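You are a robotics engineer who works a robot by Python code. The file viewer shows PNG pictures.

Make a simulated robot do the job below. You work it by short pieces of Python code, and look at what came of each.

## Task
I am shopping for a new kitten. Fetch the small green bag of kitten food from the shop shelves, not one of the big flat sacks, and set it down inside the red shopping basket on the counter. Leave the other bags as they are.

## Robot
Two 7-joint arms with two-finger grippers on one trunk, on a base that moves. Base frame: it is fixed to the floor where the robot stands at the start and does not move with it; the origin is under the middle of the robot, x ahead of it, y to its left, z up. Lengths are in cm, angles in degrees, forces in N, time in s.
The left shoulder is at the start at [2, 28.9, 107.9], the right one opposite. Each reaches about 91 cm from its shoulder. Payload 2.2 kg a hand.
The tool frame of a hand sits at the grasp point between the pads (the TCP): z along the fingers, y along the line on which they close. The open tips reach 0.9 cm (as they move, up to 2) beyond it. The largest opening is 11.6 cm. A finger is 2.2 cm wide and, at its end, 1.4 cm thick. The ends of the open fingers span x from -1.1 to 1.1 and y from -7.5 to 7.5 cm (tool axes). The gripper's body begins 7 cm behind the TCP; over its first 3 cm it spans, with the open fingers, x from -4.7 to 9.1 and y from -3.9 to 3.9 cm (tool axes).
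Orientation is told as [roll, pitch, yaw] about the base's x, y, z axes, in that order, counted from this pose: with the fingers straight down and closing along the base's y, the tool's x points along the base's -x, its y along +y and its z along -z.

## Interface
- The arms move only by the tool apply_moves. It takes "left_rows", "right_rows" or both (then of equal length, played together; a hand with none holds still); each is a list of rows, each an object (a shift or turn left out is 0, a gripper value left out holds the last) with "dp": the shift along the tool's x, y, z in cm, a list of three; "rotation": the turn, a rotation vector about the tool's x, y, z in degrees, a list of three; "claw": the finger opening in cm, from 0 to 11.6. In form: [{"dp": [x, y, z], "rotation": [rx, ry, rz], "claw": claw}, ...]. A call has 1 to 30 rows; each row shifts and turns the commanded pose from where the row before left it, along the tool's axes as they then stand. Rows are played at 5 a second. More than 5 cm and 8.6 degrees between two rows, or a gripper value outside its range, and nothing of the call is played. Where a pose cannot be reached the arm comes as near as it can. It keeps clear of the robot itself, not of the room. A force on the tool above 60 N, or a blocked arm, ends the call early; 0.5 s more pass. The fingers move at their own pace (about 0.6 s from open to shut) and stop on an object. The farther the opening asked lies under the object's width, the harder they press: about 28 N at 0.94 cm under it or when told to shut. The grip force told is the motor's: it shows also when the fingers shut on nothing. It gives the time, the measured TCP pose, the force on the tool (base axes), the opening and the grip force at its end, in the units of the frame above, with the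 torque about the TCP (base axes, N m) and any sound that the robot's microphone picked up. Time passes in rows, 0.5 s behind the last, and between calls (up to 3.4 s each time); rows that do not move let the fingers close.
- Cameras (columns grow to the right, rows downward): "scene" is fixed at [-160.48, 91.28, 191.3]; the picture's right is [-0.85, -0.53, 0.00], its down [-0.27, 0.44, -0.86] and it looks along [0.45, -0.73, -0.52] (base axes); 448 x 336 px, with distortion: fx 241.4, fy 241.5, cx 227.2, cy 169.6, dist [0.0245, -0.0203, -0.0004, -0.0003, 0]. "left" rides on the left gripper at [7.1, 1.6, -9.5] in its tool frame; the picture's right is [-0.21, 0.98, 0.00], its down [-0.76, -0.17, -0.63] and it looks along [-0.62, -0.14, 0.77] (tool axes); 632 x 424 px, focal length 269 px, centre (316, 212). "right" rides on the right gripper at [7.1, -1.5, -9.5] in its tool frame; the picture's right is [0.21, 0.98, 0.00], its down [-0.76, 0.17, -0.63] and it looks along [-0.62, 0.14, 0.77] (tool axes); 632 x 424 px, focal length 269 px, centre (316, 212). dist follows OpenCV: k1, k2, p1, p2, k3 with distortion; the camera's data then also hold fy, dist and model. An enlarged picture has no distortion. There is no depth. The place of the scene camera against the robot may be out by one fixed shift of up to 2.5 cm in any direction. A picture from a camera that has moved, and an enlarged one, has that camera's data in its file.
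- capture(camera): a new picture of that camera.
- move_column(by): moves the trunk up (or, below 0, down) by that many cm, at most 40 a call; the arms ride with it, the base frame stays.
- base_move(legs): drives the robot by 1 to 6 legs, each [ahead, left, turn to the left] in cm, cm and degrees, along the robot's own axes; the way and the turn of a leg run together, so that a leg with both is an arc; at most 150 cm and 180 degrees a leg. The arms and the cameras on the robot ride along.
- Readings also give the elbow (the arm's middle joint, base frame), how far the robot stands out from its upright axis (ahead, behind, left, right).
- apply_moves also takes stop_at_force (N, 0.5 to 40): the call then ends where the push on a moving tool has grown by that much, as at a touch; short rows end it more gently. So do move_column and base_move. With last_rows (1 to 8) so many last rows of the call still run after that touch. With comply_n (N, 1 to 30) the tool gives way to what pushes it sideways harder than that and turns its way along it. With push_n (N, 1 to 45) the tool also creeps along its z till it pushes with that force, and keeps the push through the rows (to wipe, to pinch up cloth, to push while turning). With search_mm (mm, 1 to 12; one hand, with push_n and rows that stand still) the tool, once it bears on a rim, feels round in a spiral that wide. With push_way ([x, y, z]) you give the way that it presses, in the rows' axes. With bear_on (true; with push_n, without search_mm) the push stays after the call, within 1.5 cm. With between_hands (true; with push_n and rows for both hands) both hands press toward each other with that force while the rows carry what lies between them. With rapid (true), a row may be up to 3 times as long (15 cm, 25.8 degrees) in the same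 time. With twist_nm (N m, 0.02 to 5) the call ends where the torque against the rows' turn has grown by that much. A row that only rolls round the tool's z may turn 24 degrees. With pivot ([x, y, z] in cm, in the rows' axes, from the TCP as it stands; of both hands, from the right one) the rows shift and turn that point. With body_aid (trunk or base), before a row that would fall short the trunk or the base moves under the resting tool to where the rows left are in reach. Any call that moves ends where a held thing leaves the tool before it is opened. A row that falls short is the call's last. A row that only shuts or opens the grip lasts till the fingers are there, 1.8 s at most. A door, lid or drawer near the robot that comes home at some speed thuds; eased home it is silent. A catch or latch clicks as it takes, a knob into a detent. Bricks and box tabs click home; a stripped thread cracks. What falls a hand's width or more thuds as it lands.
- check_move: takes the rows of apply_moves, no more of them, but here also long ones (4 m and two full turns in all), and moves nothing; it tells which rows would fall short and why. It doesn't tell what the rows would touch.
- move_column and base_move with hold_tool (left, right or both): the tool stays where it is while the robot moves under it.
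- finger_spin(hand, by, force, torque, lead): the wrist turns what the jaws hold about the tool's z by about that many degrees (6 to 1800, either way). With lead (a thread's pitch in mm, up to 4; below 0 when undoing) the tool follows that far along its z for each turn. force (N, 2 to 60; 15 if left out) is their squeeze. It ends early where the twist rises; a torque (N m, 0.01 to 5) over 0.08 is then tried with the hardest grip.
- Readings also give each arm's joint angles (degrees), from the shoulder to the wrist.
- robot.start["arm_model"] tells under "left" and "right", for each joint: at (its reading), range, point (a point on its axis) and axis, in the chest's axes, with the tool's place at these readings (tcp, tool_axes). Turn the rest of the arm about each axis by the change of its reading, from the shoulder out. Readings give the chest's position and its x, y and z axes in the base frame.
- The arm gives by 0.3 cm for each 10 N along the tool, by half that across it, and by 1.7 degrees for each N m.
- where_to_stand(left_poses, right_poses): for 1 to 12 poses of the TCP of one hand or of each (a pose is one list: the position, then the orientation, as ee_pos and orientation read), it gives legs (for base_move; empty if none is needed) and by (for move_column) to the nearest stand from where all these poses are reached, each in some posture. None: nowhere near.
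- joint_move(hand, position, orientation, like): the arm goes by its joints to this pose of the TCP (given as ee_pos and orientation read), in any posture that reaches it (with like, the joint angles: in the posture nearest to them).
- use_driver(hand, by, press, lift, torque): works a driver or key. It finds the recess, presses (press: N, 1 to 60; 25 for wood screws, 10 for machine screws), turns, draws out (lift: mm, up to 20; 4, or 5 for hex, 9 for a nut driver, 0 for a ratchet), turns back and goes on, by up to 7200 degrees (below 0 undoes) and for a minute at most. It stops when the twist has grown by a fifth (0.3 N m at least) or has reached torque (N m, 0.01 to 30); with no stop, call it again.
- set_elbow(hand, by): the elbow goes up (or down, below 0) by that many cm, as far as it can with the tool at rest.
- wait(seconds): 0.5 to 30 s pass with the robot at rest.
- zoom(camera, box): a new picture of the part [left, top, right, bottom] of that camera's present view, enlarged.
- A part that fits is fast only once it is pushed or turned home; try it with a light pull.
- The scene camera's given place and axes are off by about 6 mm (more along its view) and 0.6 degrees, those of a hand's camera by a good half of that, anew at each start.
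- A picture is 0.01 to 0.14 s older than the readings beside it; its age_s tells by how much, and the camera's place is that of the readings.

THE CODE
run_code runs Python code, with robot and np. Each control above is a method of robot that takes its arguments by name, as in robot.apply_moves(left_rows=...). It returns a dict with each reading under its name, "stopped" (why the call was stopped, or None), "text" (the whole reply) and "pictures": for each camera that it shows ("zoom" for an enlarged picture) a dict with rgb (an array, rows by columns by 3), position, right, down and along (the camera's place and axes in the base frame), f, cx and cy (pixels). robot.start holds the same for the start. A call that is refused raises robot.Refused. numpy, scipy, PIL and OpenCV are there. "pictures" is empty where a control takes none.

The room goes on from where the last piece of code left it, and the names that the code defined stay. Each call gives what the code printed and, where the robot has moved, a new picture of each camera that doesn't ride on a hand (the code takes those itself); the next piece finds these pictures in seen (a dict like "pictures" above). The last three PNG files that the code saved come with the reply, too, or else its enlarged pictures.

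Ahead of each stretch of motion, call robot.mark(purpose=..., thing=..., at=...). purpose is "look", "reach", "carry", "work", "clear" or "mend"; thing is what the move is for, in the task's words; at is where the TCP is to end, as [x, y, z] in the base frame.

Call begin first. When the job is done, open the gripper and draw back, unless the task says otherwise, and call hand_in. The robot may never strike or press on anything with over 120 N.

Request:
begin()

```text
The code runs in /workdir/runs/start0.
time: 0.0
left_ee_pos: [51.59, 29.75, 76.49]
left_orientation: [0.0, 0.1, -0.1]
left_force: [-0.3, 0.6, 0.5]
left_torque: [-0.03, 0.03, 0.04]
left_opening: 11.42
left_grip_force: 0.2
left_joint angles: [125.3, 1.3, 0.1, 98.8, -2.0, -26.3, 0.8]
left_elbow: [33.39, 29.85, 126.46]
right_ee_pos: [42.41, -20.82, 84.57]
right_orientation: [0.0, 0.2, 0.1]
right_force: [0.6, -0.9, 0.4]
right_torque: [-0.01, 0.02, -0.01]
right_opening: 11.42
right_grip_force: 0.1
right_joint angles: [143.5, -7.2, 8.8, 119.1, 1.1, -23.6, 10.3]
right_elbow: [25.73, -23.61, 135.0]
trunk travel left (down, up): [-22.3, 26.7]
robot x, y, heading: [0.01, 0.11, -0.0]
stands out: [56.4, 27.5, 37.2, 35.2]
chest position: [0.49, 0.1, 107.8]
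chest axes: [[1.0, 0.0, -0.0043], [0.0, 1.0, -0.0006], [0.0043, 0.0006, 1.0]]
at 0 s; pictures: scene
```

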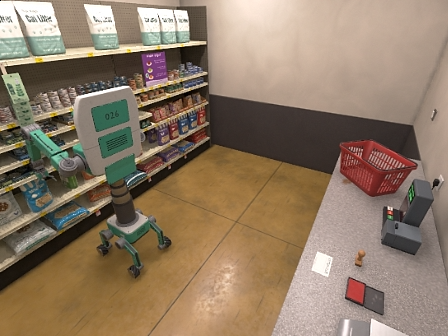

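```python
from PIL import Image
print(robot.start.keys())
print(robot.start['arm_model'])
def save(p,name,s=1):
    im=Image.fromarray(p['rgb'])
    if s!=1: im=im.resize((int(im.width*s),int(im.height*s)),Image.LANCZOS)
    im.save(name)
def cam(p): return {k:v for k,v in p.items() if k!='rgb'}
S0=robot.capture(camera='scene')['pictures']['scene']
L0=robot.capture(camera='left')['pictures']['left']
R0=robot.capture(camera='right')['pictures']['right']
save(S0,'s.png',3);save(L0,'l.png',2);save(R0,'r.png',2)
print(cam(S0),cam(L0),cam(R0))
```

```text
dict_keys(['stopped', 'text', 'time', 'left_ee_pos', 'left_orientation', 'left_force', 'left_torque', 'left_opening', 'left_grip_force', 'left_joint angles', 'left_elbow', 'right_ee_pos', 'right_orientation', 'right_force', 'right_torque', 'right_opening', 'right_grip_force', 'right_joint angles', 'right_elbow', 'trunk travel left (down, up)', 'robot x, y, heading', 'stands out', 'chest position', 'chest axes', 'pictures', 'arm_model'])
{'left': {'at': [125.25, 1.34, 0.14, 98.82, -2.0, -26.25, 0.77], 'range': [[-66.0, 170.0], [-23.0, 147.0], [-147.0, 147.0], [2.0, 144.0], [-164.0, 164.0], [-115.0, 115.0], [-172.0, 172.0]], 'point': [[1.53, 21.5, 0.12], [1.53, 28.79, 0.13], [10.42, 29.04, 6.47], [32.97, 29.62, 18.71], [40.6, 29.64, 10.51], [50.86, 29.51, -9.9], [50.9, 29.52, -15.4]], 'axis': [[0.0, -1.0, -0.0006], [-0.5807, -0.0005, 0.8141], [-0.8139, -0.0231, -0.5806], [-0.0177, 0.9997, -0.0149], [-0.4491, 0.0054, 0.8935], [-0.0135, -0.9999, -0.0007], [-0.0076, -0.0006, 1.0]], 'slides': [False, False, False, False, False, False, False], 'tcp': [51.02, 29.53, -30.66], 'tool_axes': [[-1.0, 0.0001, -0.0076], [0.0001, 1.0, 0.0006], [0.0076, 0.0006, -1.0]]}, 'right': {'at': [143.48, -7.19, 8.8, 119.15, 1.13, -23.55, 10.3], 'range':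 [[-66.0, 170.0], [-23.0, 147.0], [-147.0, 147.0], [2.0, 144.0], [-164.0, 164.0], [-115.0, 115.0], [-172.0, 172.0]], 'point': [[1.53, -21.63, 0.1], [1.53, -28.93, 0.09], [7.94, -27.56, 8.83], [25.35, -23.91, 27.33], [32.45, -22.56, 18.78], [41.6, -20.91, -2.09], [41.64, -20.91, -7.59]], 'axis': [[0.0, -1.0, -0.0006], [0.8062, 0.0004, -0.5916], [0.5869, 0.1247, 0.8], [-0.1966, 0.9804, -0.0086], [0.4001, 0.0722, -0.9136], [0.1789, -0.9839, 0.0006], [0.0076, 0.0008, -1.0]], 'slides': [False, False, False, False, False, False, False], 'tcp': [41.75, -20.89, -22.85], 'tool_axes': [[-1.0, -0.0001, -0.0076], [-0.0001, 1.0, 0.0008], [0.0076, 0.0008, -1.0]]}}
{'position': array([-160.48,   91.28,  191.3 ]), 'right': array([-0.8502, -0.5264,  0.    ]), 'down': array([-0.2719,  0.4392, -0.8563]), 'along': array([ 0.4507, -0.728 , -0.5165]), 'f': 241.4, 'cx': 227.2, 'cy': 169.6, 'fy': 241.5, 'dist': array([ 0.0245, -0.0203, -0.0004, -0.0003,  0.    ]), 'model': 'radial', 'age_s': 0.084} {'position': array([44.86, 31.36, 86.14]), 'right': array([2.142e-01, 9.768e-01, 5.000e-04]), 'down': array([ 0.7577, -0.1664,  0.631 ]), 'along': array([ 0.6165, -0.1347, -0.7757]), 'f': 268.9, 'cx': 316.0, 'cy': 212.0, 'age_s': 0.082} {'position': array([ 35.52, -22.43,  93.98]), 'right': array([-2.143e-01,  9.768e-01,  2.000e-04]), 'down': array([0.7565, 0.1659, 0.6327]), 'along': array([ 0.6179,  0.1358, -0.7745]), 'f': 268.9, 'cx': 316.0, 'cy': 212.0, 'age_s': 0.067}
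at 0 s; pictures: s.png, l.png, r.png
```

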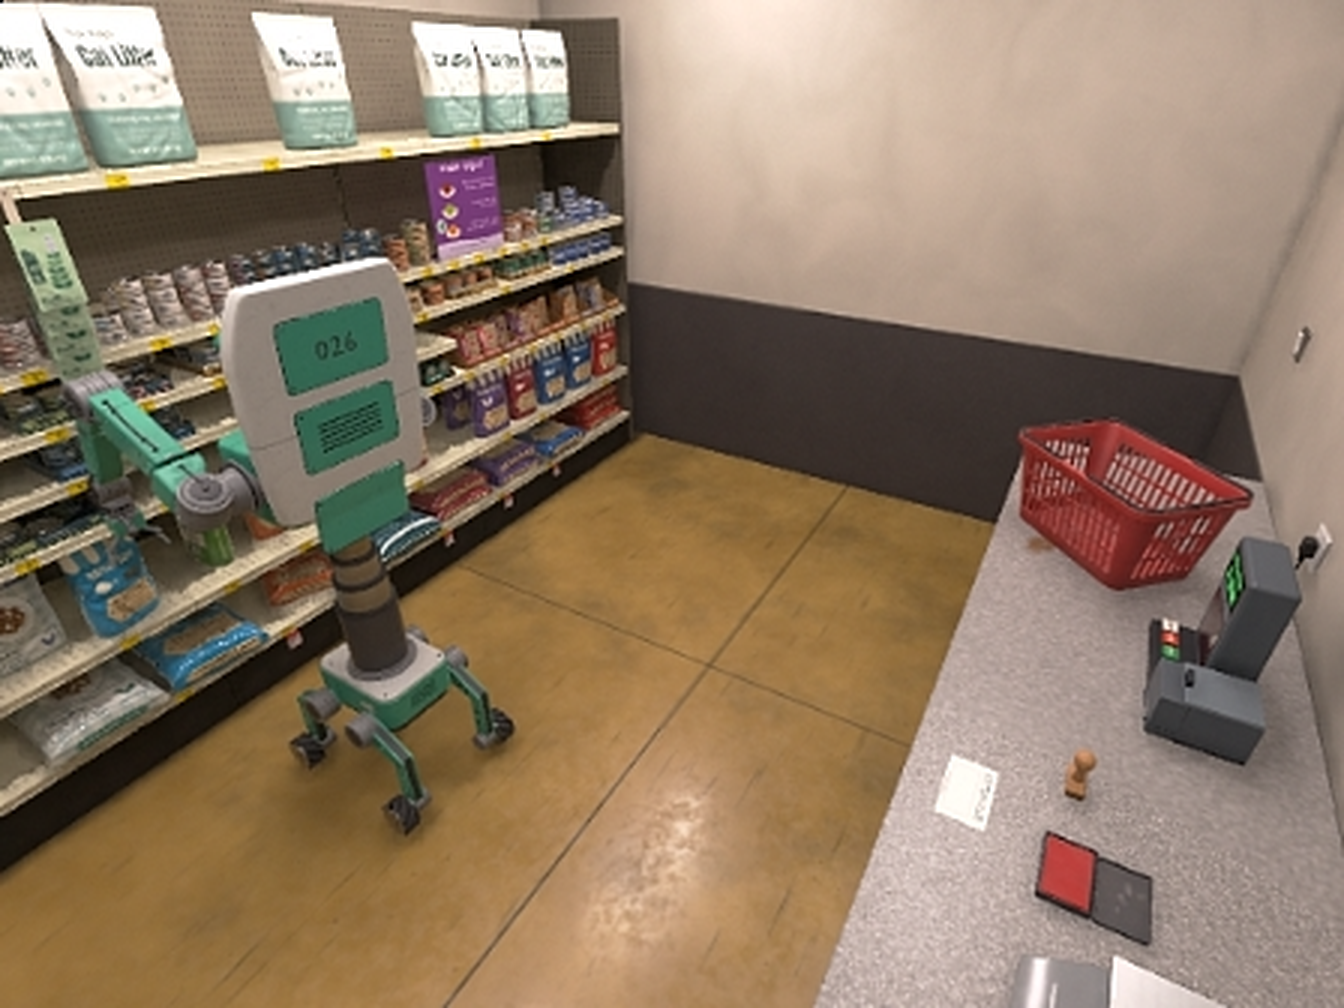

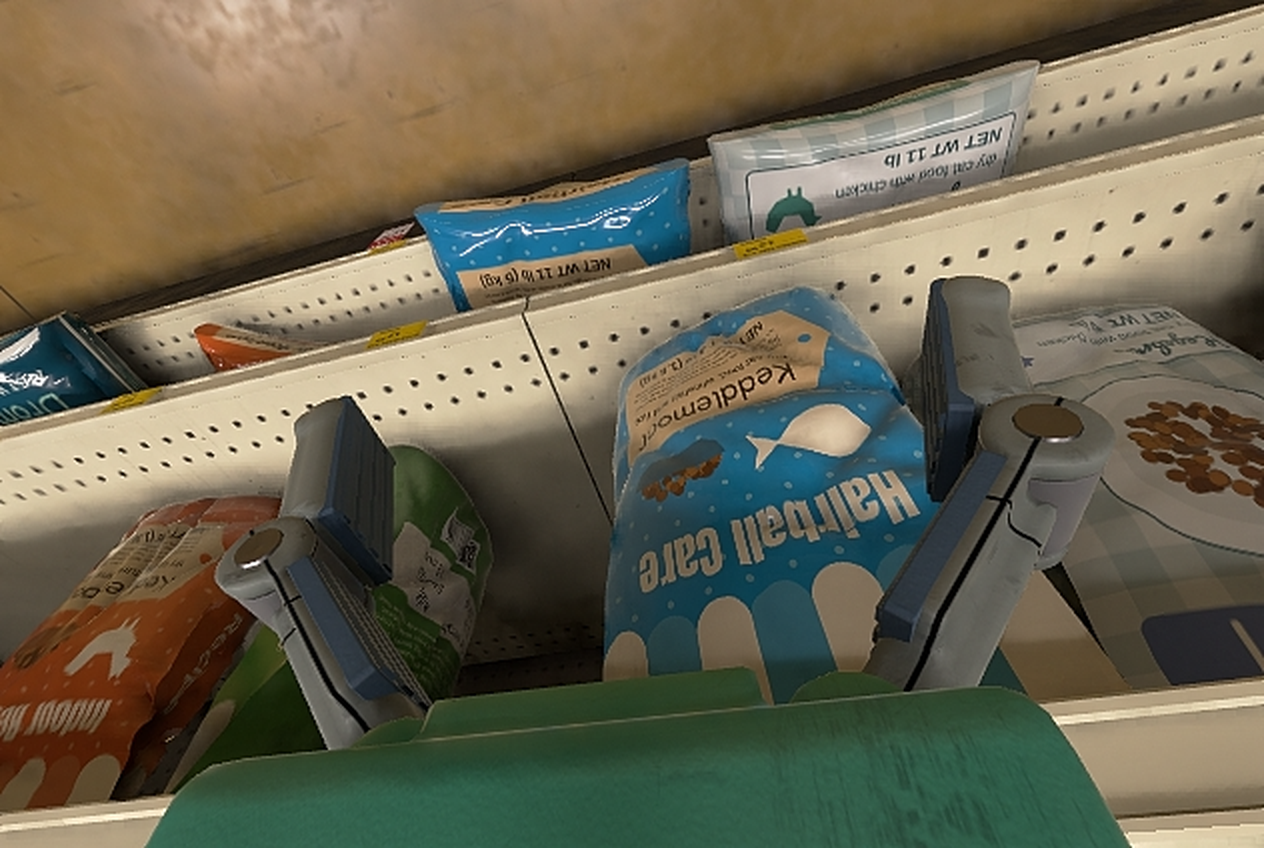

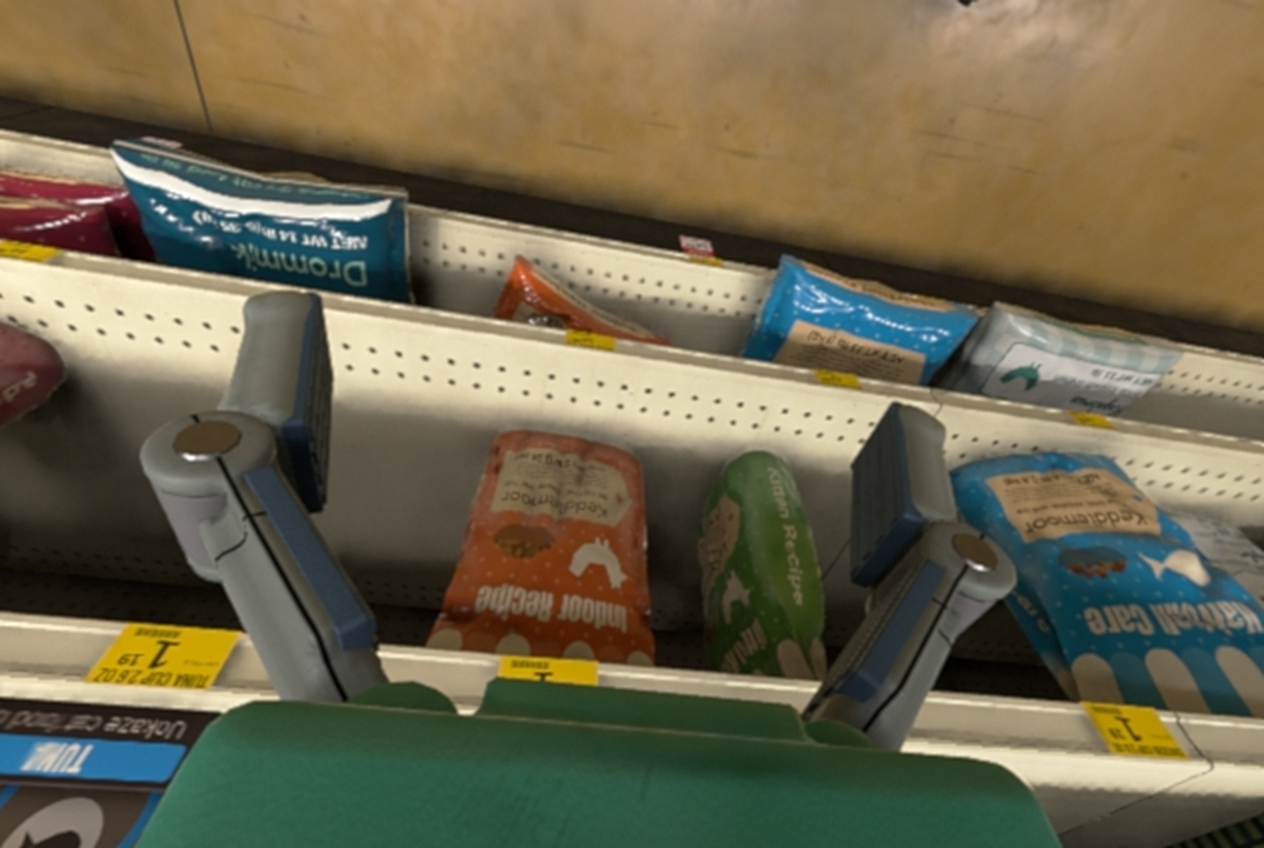

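```python
ZR=robot.zoom(camera='right',box=[300,190,480,370])['pictures']['zoom']
ZL=robot.zoom(camera='left',box=[60,190,294,424])['pictures']['zoom']
ZS=robot.zoom(camera='scene',box=[10,140,130,230])['pictures']['zoom']
for n,p in (('zr',ZR),('zl',ZL),('zs',ZS)):
    print(p['rgb'].shape,cam(p)); save(p,n+'.png',2)
```

```text
(424, 632, 3) {'position': array([ 35.52, -22.43,  93.98]), 'right': array([-2.143e-01,  9.768e-01,  2.000e-04]), 'down': array([0.7565, 0.1659, 0.6327]), 'along': array([ 0.6179,  0.1358, -0.7745]), 'f': 633.4, 'cx': 141.7, 'cy': 51.8, 'age_s': 0.067}
(424, 632, 3) {'position': array([44.86, 31.36, 86.14]), 'right': array([2.142e-01, 9.768e-01, 5.000e-04]), 'down': array([ 0.7577, -0.1664,  0.631 ]), 'along': array([ 0.6165, -0.1347, -0.7757]), 'f': 487.3, 'cx': 567.9, 'cy': 39.9, 'age_s': 0.082}
(333, 448, 3) {'position': array([-160.48,   91.28,  191.3 ]), 'right': array([-0.8502, -0.5264,  0.    ]), 'down': array([-0.2719,  0.4392, -0.8563]), 'along': array([ 0.4507, -0.728 , -0.5165]), 'f': 896.8, 'cx': 804.3, 'cy': 109.2, 'age_s': 0.084}
at 0 s; pictures: zr.png, zl.png, zs.png
```

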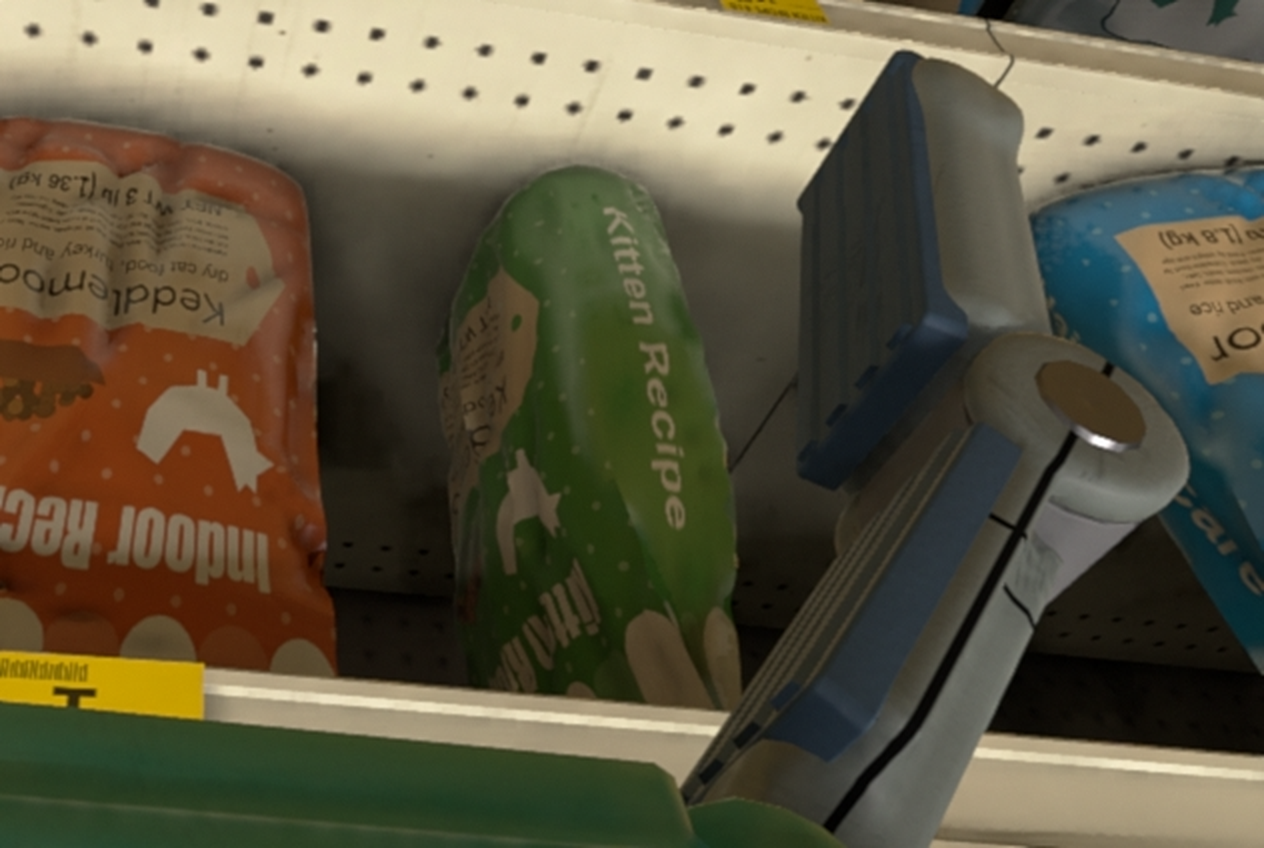

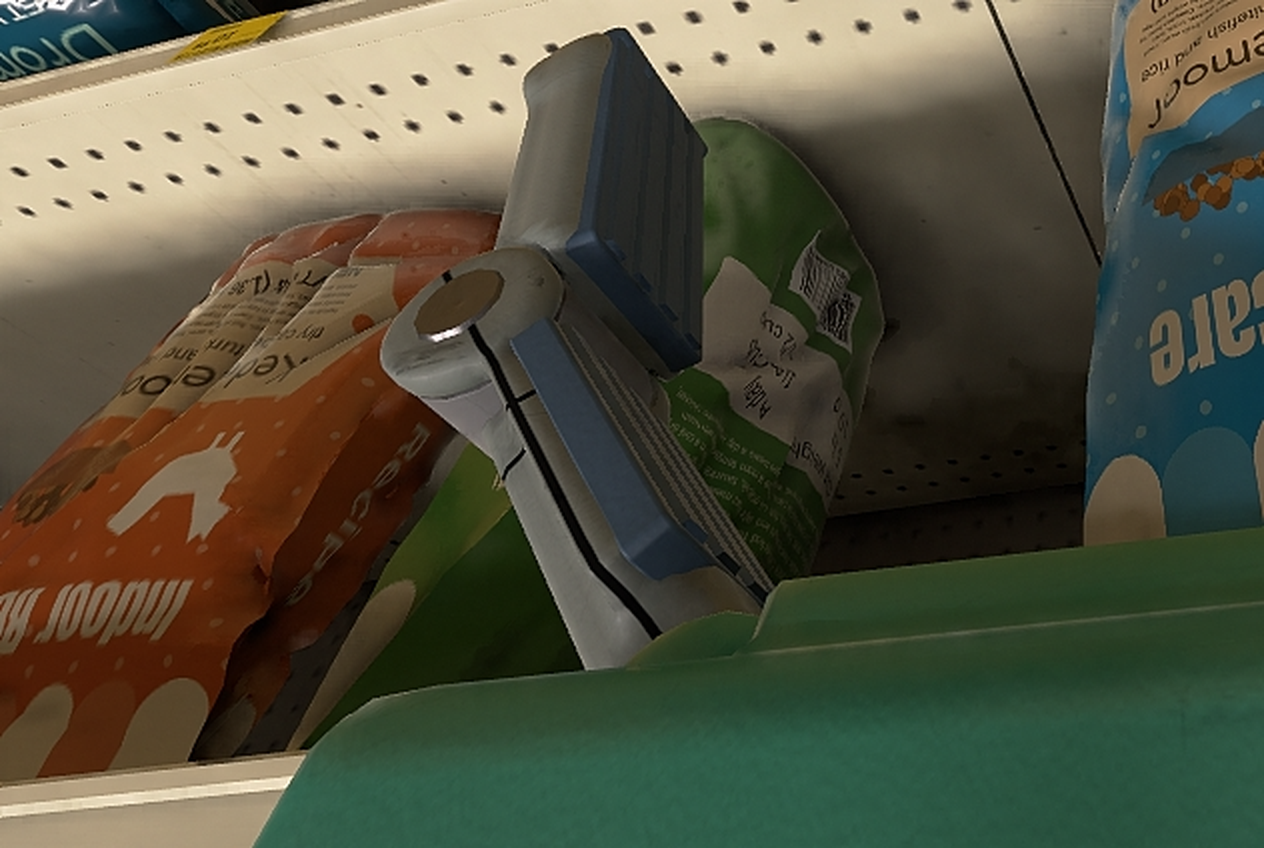

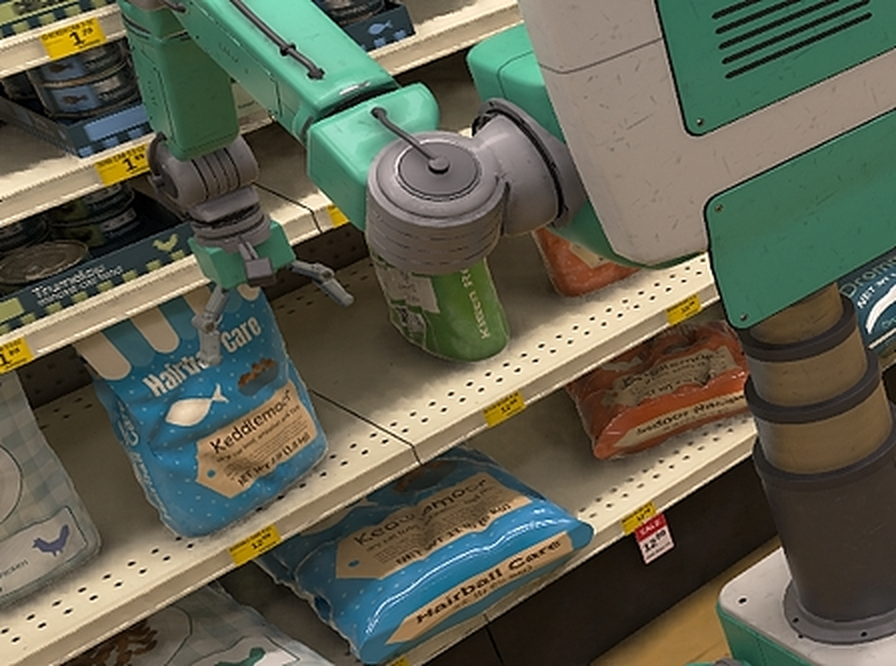

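```python
import cv2
from scipy.spatial.transform import Rotation as Rot
def ray(p,u,v,s=1):
    u=(u+0.5)/s-0.5; v=(v+0.5)/s-0.5
    if p.get('dist') is not None and 'dist' in p:
        K=np.array([[p['f'],0,p['cx']],[0,p.get('fy',p['f']),p['cy']],[0,0,1]])
        x,y=cv2.undistortPoints(np.array([[[u,v]]],float),K,np.array(p['dist']))[0,0]
    else: x=(u-p['cx'])/p['f']; y=(v-p['cy'])/p['f']
    d=p['along']+x*p['right']+y*p['down']
    return np.array(p['position'],float),d/np.linalg.norm(d)
def tri(*rs):
    A=np.zeros((3,3));b=np.zeros(3)
    for o,d in rs:
        M=np.eye(3)-np.outer(d,d);A+=M;b+=M@o
    X=np.linalg.solve(A,b)
    return X.round(1),[round(float(np.linalg.norm(np.cross(X-o,d))),2) for o,d in rs]
def hit(r,ax,val):
    o,d=r;return (o+d*(val-o[ax])/d[ax]).round(1)
def proj(p,X,s=1):
    d=np.array(X,float)-p['position'];z=d@p['along']
    return np.stack([(p['cx']+p['f']*(d@p['right'])/z+.5)*s-.5,(p['cy']+p['f']*(d@p['down'])/z+.5)*s-.5],-1)
print('seam',tri(ray(L0,524,312,2),ray(ZR,1013,60,2)),tri(ray(L0,524,312,2),ray(ZR,1013,60,2),ray(ZS,415,447,2)))
print('tag',tri(ray(L0,397,334,2),ray(R0,837,379,2),ray(ZS,505,407,2)))
print('tag',tri(ray(L0,132,401,2),ray(R0,590,340,2),ray(ZS,683,313,2)))
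print('tag',tri(ray(L0,770,243,2),ray(R0,1090,420,2),ray(ZS,254,545,2)))
print('orange cat ear',tri(ray(ZL,222,538,2),ray(ZR,272,463,2)),tri(ray(ZL,195,542,2),ray(ZR,252,491,2)))
print('orange I',tri(ray(ZL,186,580,2),ray(ZR,262,535,2)))
print('fish',tri(ray(L0,868,432,2),ray(R0,1210,577,2)),tri(ray(L0,830,428,2),ray(R0,1187,569,2),ray(ZS,187,411,2)))
print('green bottom',tri(ray(ZL,715,120,2),ray(ZR,590,167,2),ray(ZS,482,360,2)))
print('green stripe tip',tri(ray(ZL,408,582,2),ray(ZR,716,607,2)))
print('K',tri(ray(ZS,486,333,2),ray(ZR,615,215,2)))
print('R',tri(ray(ZS,469,280,2),ray(ZR,652,355,2)))
print('upper seam',tri(ray(ZS,313,209,2),ray(R0,1212,765,2)))
print('upper tag',tri(ray(ZS,338,215,2),ray(R0,1165,733,2)))
```

```text
seam (array([63. , 18.5, 46.9]), [0.18, 0.18]) (array([62.8, 18.2, 48.1]), [0.79, 0.58, 0.89])
tag (array([63.1,  6.5, 46.6]), [0.82, 0.73, 1.11])
tag (array([ 64. , -20.2,  46.6]), [0.35, 0.59, 0.71])
tag (array([62. , 37.7, 46.7]), [0.77, 0.98, 1.08])
orange cat ear (array([ 75.5, -14.2,  66.3]), [0.68, 0.68]) (array([ 75.5, -14.9,  67. ]), [0.14, 0.14])
orange I (array([ 75.9, -14.4,  68.4]), [0.09, 0.09])
fish (array([65.9, 39.8, 63.9]), [0.07, 0.07]) (array([65.3, 37.1, 64.6]), [0.93, 0.8, 1.21])
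green bottom (array([74. ,  2.2, 47.7]), [0.58, 0.96, 1.41])
green stripe tip (array([72.1,  0.7, 71.5]), [0.12, 0.12])
K (array([72.5,  1.4, 52.7]), [0.78, 0.78])
R (array([72.4,  1.2, 61.1]), [0.76, 0.76])
upper seam (array([62.9, 17.9, 83.1]), [0.89, 0.89])
upper tag (array([62.6, 15.8, 81.5]), [0.74, 0.74])
at 0 s; pictures: none, as the robot has not moved
```

```python
ZB=robot.zoom(camera='scene',box=[325,125,435,210])['pictures']['zoom']
ZC=robot.zoom(camera='scene',box=[190,80,448,275])['pictures']['zoom']
ZT=robot.zoom(camera='scene',box=[110,70,230,200])['pictures']['zoom']
for n,p in (('zb',ZB),('zc',ZC),('zt',ZT)):
    print(p['rgb'].shape,cam(p)); save(p,n+'.png',3)
for uv in [(590,167),(500,210),(440,350),(460,600),(470,685),(660,210),(720,420),(738,570),(740,700),(305,190),(335,670),(1035,215)]:
    r=ray(ZR,*uv,2);print(uv,hit(r,2,48),hit(r,0,72),hit(r,0,80),hit(r,0,88))
for uv in [(720,120),(800,165),(870,260),(885,330),(820,550),(290,748)]:
    r=ray(ZL,*uv,2);print(uv,hit(r,2,48),hit(r,0,72),hit(r,0,80),hit(r,0,88))
print('upper shelf lower edge')
for p,uv in [(R0,(0,615)),(R0,(800,683)),(R0,(1260,717)),(L0,(0,812)),(L0,(1260,680))]:
    r=ray(p,*uv,2);print(uv,hit(r,0,62),hit(r,0,63),hit(r,0,64))
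```

```text
(333, 448, 3) {'position': array([-160.48,   91.28,  191.3 ]), 'right': array([-0.8502, -0.5264,  0.    ]), 'down': array([-0.2719,  0.4392, -0.8563]), 'along': array([ 0.4507, -0.728 , -0.5165]), 'f': 949.6, 'cx': -374.0, 'cy': 174.5, 'age_s': 0.084}
(333, 448, 3) {'position': array([-160.48,   91.28,  191.3 ]), 'right': array([-0.8502, -0.5264,  0.    ]), 'down': array([-0.2719,  0.4392, -0.8563]), 'along': array([ 0.4507, -0.728 , -0.5165]), 'f': 413.5, 'cx': 67.2, 'cy': 152.6, 'age_s': 0.084}
(333, 448, 3) {'position': array([-160.48,   91.28,  191.3 ]), 'right': array([-0.8502, -0.5264,  0.    ]), 'down': array([-0.2719,  0.4392, -0.8563]), 'along': array([ 0.4507, -0.728 , -0.5165]), 'f': 620.1, 'cx': 370.1, 'cy': 254.6, 'age_s': 0.084}
(590, 167) [72.9  1.1 48. ] [72.   0.5 49.1] [80.   5.6 39.2] [88.  10.6 29.4]
(500, 210) [76.6 -2.3 48. ] [72.  -4.5 53.1] [80.  -0.6 44.2] [88.   3.3 35.2]
(440, 350) [87.6 -2.1 48. ] [72.  -8.2 61.8] [80.  -5.1 54.7] [88.  -1.9 47.7]
(460, 600) [112.7   6.9  48. ] [72.  -8.5 72.2] [80.  -5.5 67.5] [88.  -2.5 62.7]
(470, 685) [124.1  11.3  48. ] [72.  -8.5 75. ] [80.  -5.5 70.9] [88.  -2.4 66.7]
(660, 210) [74.9  5.6 48. ] [72.   3.5 51.4] [80.   9.2 42. ] [88.  14.9 32.7]
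(720, 420) [90.2 15.9 48. ] [72.   3.1 63.3] [80.   8.7 56.5] [88.  14.3 49.8]
(738, 570) [105.1  24.   48. ] [72.   1.9 69.9] [80.   7.3 64.6] [88.  12.6 59.3]
(740, 700) [122.   32.1  48. ] [72.   0.6 74.6] [80.   5.6 70.3] [88.  10.7 66.1]
(305, 190) [ 77.4 -12.2  48. ] [ 72.  -13.5  53.9] [ 80.  -11.5  45.1] [88.  -9.6 36.3]
(335, 670) [124.1   0.9  48. ] [ 72.  -12.8  75. ] [ 80.  -10.7  70.9] [88.  -8.6 66.7]
(1035, 215) [71.1 24.2 48. ] [72.  25.3 46.9] [80.  35.8 36.6] [88.  46.3 26.2]
(720, 120) [73.1  3.  48. ] [72.   4.1 49.5] [80.  -4.  38.7] [ 88.  -12.   27.9]
(800, 165) [77.   5.6 48. ] [72.   9.7 54. ] [80.   3.3 44.5] [88.  -3.1 35. ]
(870, 260) [85.2  6.4 48. ] [72.  14.5 60.5] [80.   9.6 52.9] [88.   4.6 45.4]
(885, 330) [91.8  4.7 48. ] [72.  15.9 64.1] [80.  11.4 57.6] [88.   6.8 51.1]
(820, 550) [118.6 -11.6  48. ] [72.  15.5 72.1] [80.  10.9 68. ] [88.   6.2 63.8]
(290, 748) [150.2 -90.3  48. ] [72.   0.  76.3] [80.  -9.2 73.4] [ 88.  -18.5  70.5]
upper shelf lower edge
(0, 615) [ 62.  -44.6  81.2] [ 63.  -45.5  80.7] [ 64.  -46.3  80.2]
(800, 683) [62.  -7.4 80.4] [63.  -6.8 79.9] [64.  -6.2 79.3]
(1260, 717) [62.  24.  79.4] [63.  25.7 78.8] [64.  27.5 78.3]
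(0, 812) [62.   4.9 80.1] [63.   3.4 79.7] [64.   1.9 79.4]
(1260, 680) [62.  44.3 79.5] [63.  45.1 79.1] [64.  45.8 78.7]
at 0 s; pictures: zb.png, zc.png, zt.png
```

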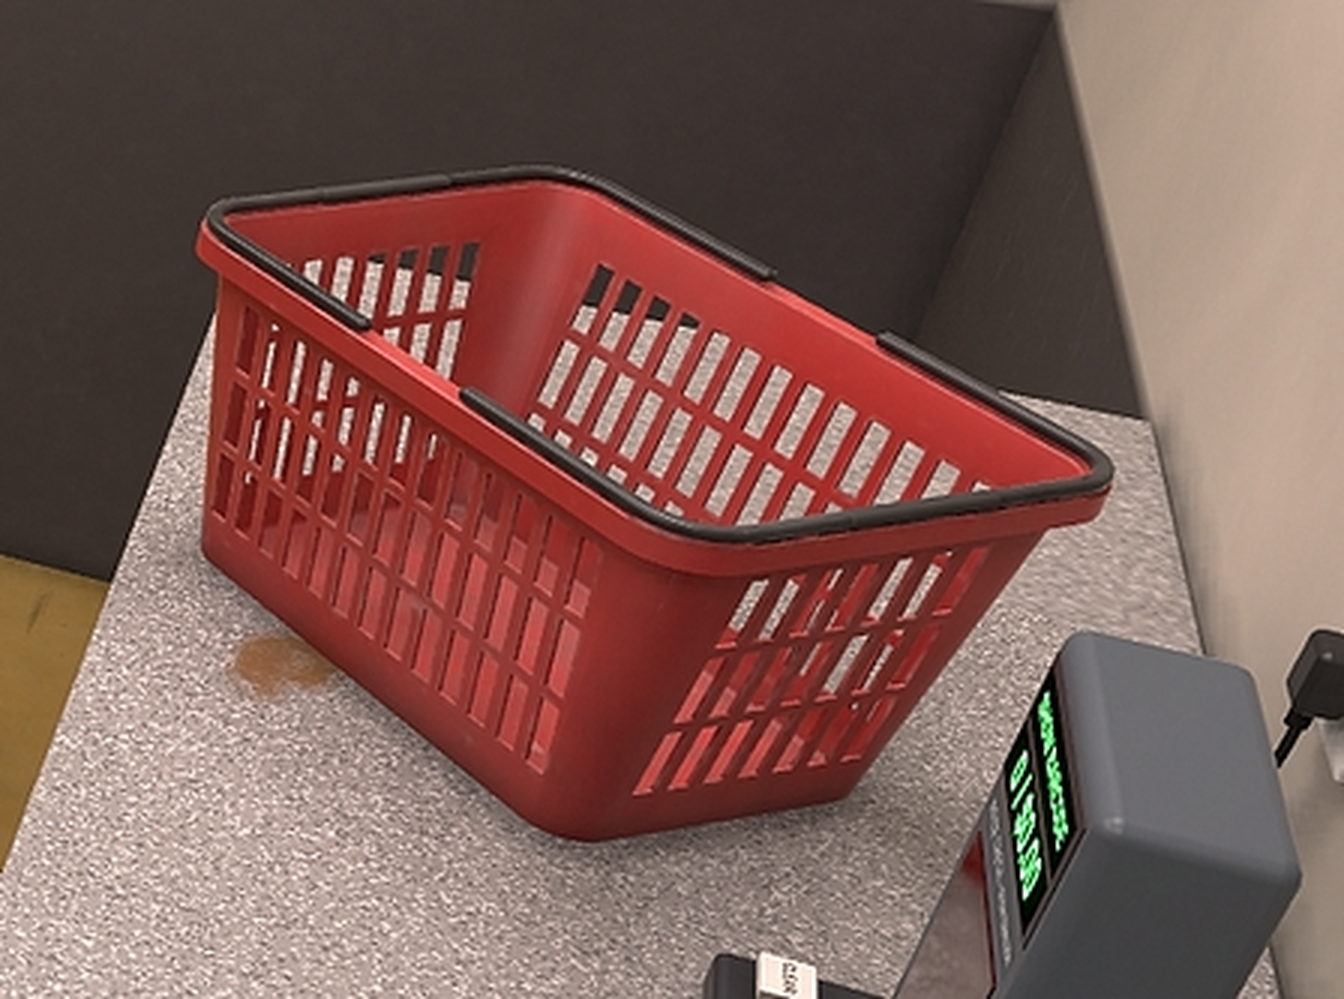

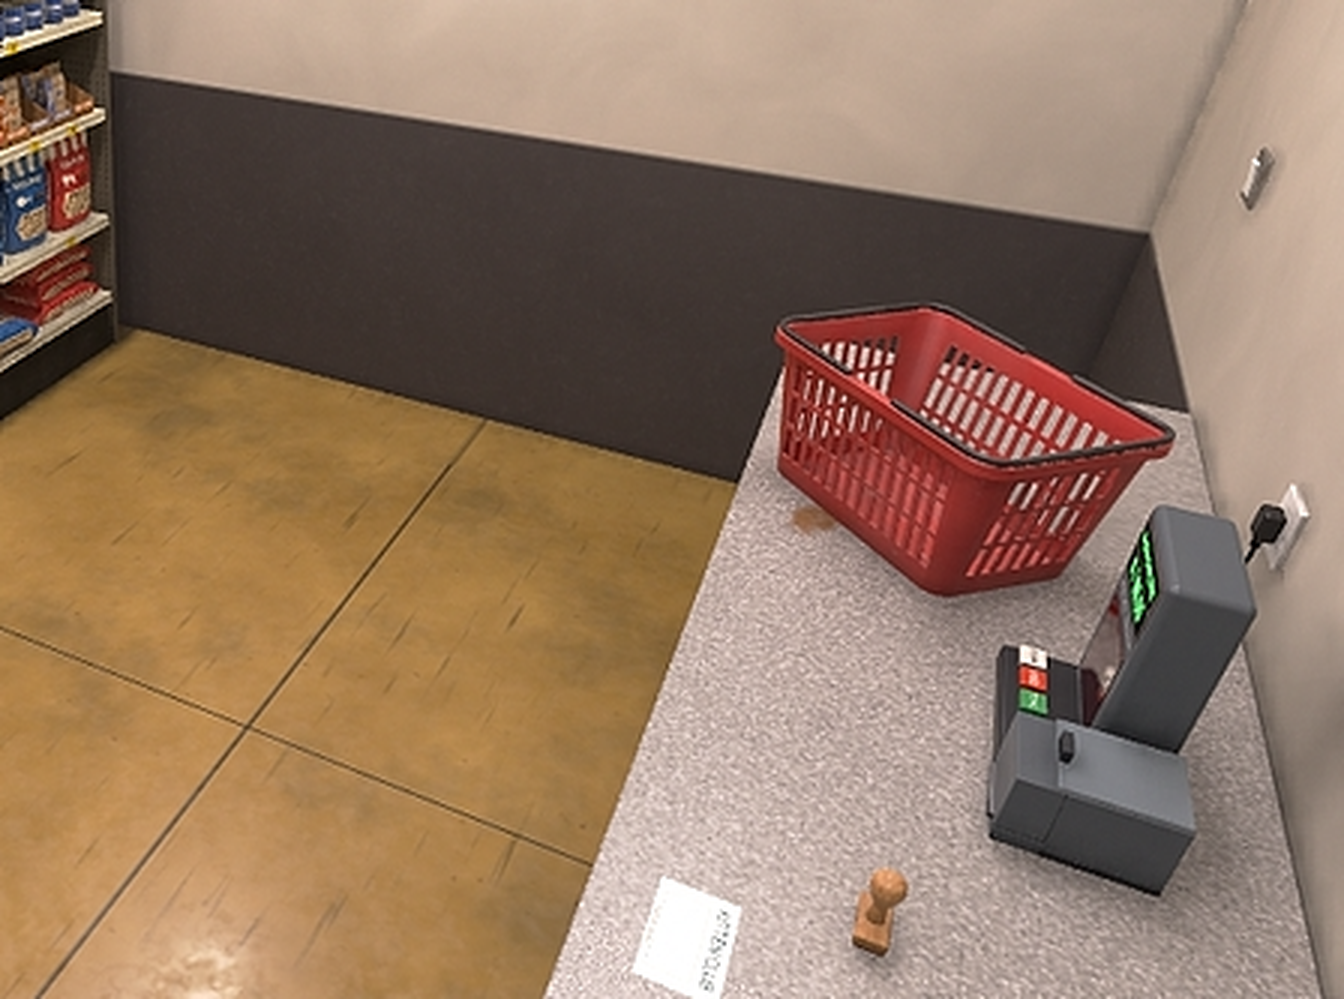

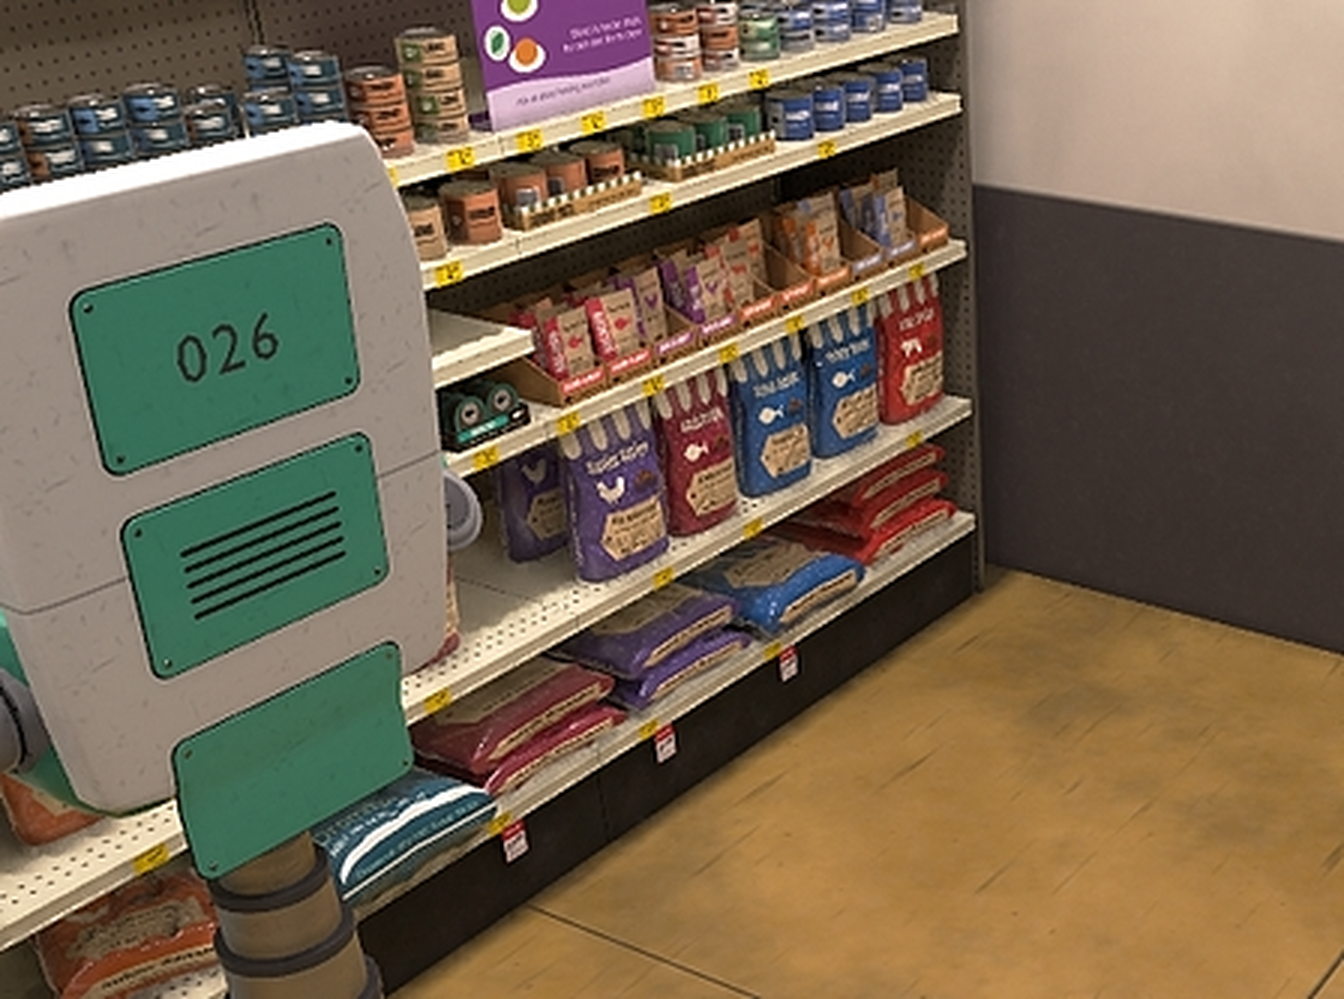

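```python
a=hit(ray(ZC,140,329,3),2,0);b=hit(ray(ZC,732,481,3),2,0);print(a,b)
def hitp(r,P,n):
    o,d=r;return (o+d*((P-o)@n)/(d@n)).round(1)
t=(b-a)/np.linalg.norm(b-a);n=np.array([-t[1],t[0],0]);print(t)
c=hitp(ray(ZC,1148,232,3),a,n);print('corner',c,hitp(ray(ZC,112,71,3),a,n))
for uv in [(1188,413),(1325,998),(1213,505)]: print(hitp(ray(ZC,*uv,3),c,t))
print('floor line',hit(ray(ZC,485,422,3),2,0),hit(ray(ZC,40,995,3),2,0))
for H in (85,90,95):
    print('H',H,'edge',hit(ray(ZC,780,378,3),2,H),hit(ray(ZC,546,998,3),2,H),'back',hit(ray(ZC,1188,413,3),2,H),hit(ray(ZC,1325,998,3),2,H))
    print(' bottom',[hit(ray(ZB,*uv,3),2,H) for uv in [(195,555),(572,850),(860,797)]])
    for h in (20,23,26):
        P=np.array([hit(ray(ZB,*uv,3),2,H+h) for uv in [(180,208),(695,545),(1150,480),(560,168)]]);print(' top',h,P.tolist(),P.mean(0),np.linalg.norm(P-np.roll(P,1,0),axis=1))
    print(' scanner',hit(ray(ZC,992,835,3),2,H),hit(ray(ZC,1160,893,3),2,H),hit(ray(ZC,998,660,3),2,H))
```

```text
[  73.5 -243.6    0. ] [-130.6 -248.6    0. ]
[-0.99970006 -0.02449045  0.        ]
corner [-202.2 -250.4   89.6] [  81.5 -243.4   90.6]
[-204.7 -148.2   91.4]
[-207.9  -18.7   94.9]
[-205.6 -112.8   93.1]
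floor line [ -57.2 -244.1    0. ] [-64.5  -9.9   0. ]
H 85 edge [-143.7 -139.8   85. ] [-148.9    9.6   85. ] back [-207.5 -163.5   85. ] [-212.7  -29.9   85. ]
 bottom [array([-149.3, -104.2,   85. ]), array([-175.3,  -80.1,   85. ]), array([-190.1,  -95.6,   85. ])]
 top 20 [[-141.5, -117.1, 105.0], [-175.9, -83.8, 105.0], [-198.7, -106.7, 105.0], [-164.1, -139.3, 105.0]] [-170.05  -111.725  105.   ] [31.67964646 47.87744772 32.31485726 47.53861588]
 top 23 [[-142.2, -109.8, 108.0], [-175.3, -77.7, 108.0], [-197.4, -99.9, 108.0], [-163.9, -131.3, 108.0]] [-169.7   -104.675  108.   ] [30.54734031 46.10878441 31.32491022 45.91524801]
 top 26 [[-142.8, -102.6, 111.0], [-174.8, -71.6, 111.0], [-196.0, -93.0, 111.0], [-163.8, -123.2, 111.0]] [-169.35  -97.6   111.  ] [29.41700189 44.55333882 30.12308085 44.14612101]
 scanner [-184.1  -36.1   85. ] [-199.6  -36.4   85. ] [-183.  -70.   85.]
H 90 edge [-144.5 -128.9   90. ] [-149.4   13.4   90. ] back [-205.3 -151.6   90. ] [-210.3  -24.2   90. ]
 bottom [array([-149.9,  -95. ,   90. ]), array([-174.6,  -72.1,   90. ]), array([-188.7,  -86.8,   90. ])]
 top 20 [[-142.6, -105.0, 110.0], [-175.0, -73.7, 110.0], [-196.5, -95.3, 110.0], [-163.8, -125.9, 110.0]] [-169.475  -99.975  110.   ] [29.76995129 45.04941731 30.4763843  44.78448392]
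 top 23 [[-143.3, -97.7, 113.0], [-174.4, -67.6, 113.0], [-195.2, -88.4, 113.0], [-163.7, -117.9, 113.0]] [-169.15  -92.9   113.  ] [28.70888364 43.28071164 29.4156421  43.15669125]
 top 26 [[-143.9, -90.5, 116.0], [-173.9, -61.5, 116.0], [-193.8, -81.5, 116.0], [-163.6, -109.9, 116.0]] [-168.8   -85.85  116.  ] [27.64868894 41.72529209 28.21364918 41.45600077]
 scanner [-183.   -30.1   90. ] [-197.8  -30.4   90. ] [-181.9  -62.4   90. ]
H 95 edge [-145.3 -118.1   95. ] [-150.    17.3   95. ] back [-203.1 -139.6   95. ] [-207.8  -18.5   95. ]
 bottom [array([-150.4,  -85.8,   95. ]), array([-173.9,  -64. ,   95. ]), array([-187.3,  -78. ,   95. ])]
 top 20 [[-143.7, -92.9, 115.0], [-174.1, -63.5, 115.0], [-194.3, -83.8, 115.0], [-163.6, -112.6, 115.0]] [-168.925  -88.2    115.   ] [28.00178566 42.29089737 28.63791194 42.0942989 ]
 top 23 [[-144.4, -85.7, 118.0], [-173.6, -57.4, 118.0], [-192.9, -76.9, 118.0], [-163.5, -104.5, 118.0]] [-168.6    -81.125  118.   ] [26.80018657 40.6636201  27.4361076  40.32517824]
 top 26 [[-145.0, -78.4, 121.0], [-173.0, -51.3, 121.0], [-191.6, -70.0, 121.0], [-163.4, -96.5, 121.0]] [-168.25  -74.05  121.  ] [25.81026927 38.96678072 26.37517772 38.69741593]
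 scanner [-181.9  -24.1   95. ] [-196.   -24.4   95. ] [-180.8  -54.8   95. ]
at 0 s; pictures: none, as the robot has not moved
```

```python
RB=np.diag([-1.,1,-1])
def Rof(o): return Rot.from_euler('xyz',o,degrees=True).as_matrix()@RB
def ori(R): return Rot.from_matrix(R@RB.T).as_euler('xyz',degrees=True)
def rows_from(poses,p,R,claws=None):
    rows=[];p=np.array(p,float)
    for i,(q,Q) in enumerate(poses):
        r={'dp':(R.T@(np.array(q)-p)).tolist(),'rotation':Rot.from_matrix(R.T@Q).as_rotvec(degrees=True).tolist()}
        if claws is not None: r['claw']=float(claws[i])
        rows.append(r);p=np.array(q,float);R=Q
    return rows
def line(p,R,q,Q,step=3.,ang=6.,n=None,ease=True):
    p=np.array(p,float);q=np.array(q,float);rv=Rot.from_matrix(R.T@Q).as_rotvec()
    if n is None: n=int(np.ceil(max(np.linalg.norm(q-p)/step,np.degrees(np.linalg.norm(rv))/ang,1)*(1.3 if ease else 1)))
    ts=np.arange(1,n+1)/n
    if ease: ts=0.5*ts+0.5*(0.5-0.5*np.cos(np.pi*ts))
    return [(p+(q-p)*t,R@Rot.from_rotvec(rv*t).as_matrix()) for t in ts]
st=robot.start
def cur(h='left'): return np.array(st[h+'_ee_pos'],float),Rof(st[h+'_orientation'])
def show(s): print(s['text'])
print(robot.where_to_stand(left_poses=[[56,1,70,0,-72,2],[78,1.5,65,0,-72,2],[46,1,67,0,-72,2]])['text'])
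p,R=cur()
for dy in (0,15,22,28):
    rows=rows_from([([56,1+dy,70],Rof([0,-72,2])),([78,1.5+dy,65],Rof([0,-72,2])),([46,1+dy,67],Rof([0,-72,2]))],p,R)
    print(dy,robot.check_move(left_rows=rows)['text'])
Z1=robot.zoom(camera='right',box=[335,220,425,290])['pictures']['zoom']
Image.fromarray(Z1['rgb'][::-1,::-1]).resize((1264,848),Image.LANCZOS).save('z1.png')
Z2=robot.zoom(camera='scene',box=[10,135,80,195])['pictures']['zoom'];save(Z2,'z2.png',3)
```

```text
legs: [[7.5, -7.5, 0.0]]
by: -20.0
0 left hand would fall short: row 2 (row 2: the arm is stretched; short by 2.6 cm and 0.0 degrees; another posture of the arm reaches the last pose; with body_aid the robot looks for a place from which the rows are in reach)
15 every row is in reach
22 every row is in reach
28 every row is in reach
at 0 s; pictures: scene, z1.png, z2.png
```

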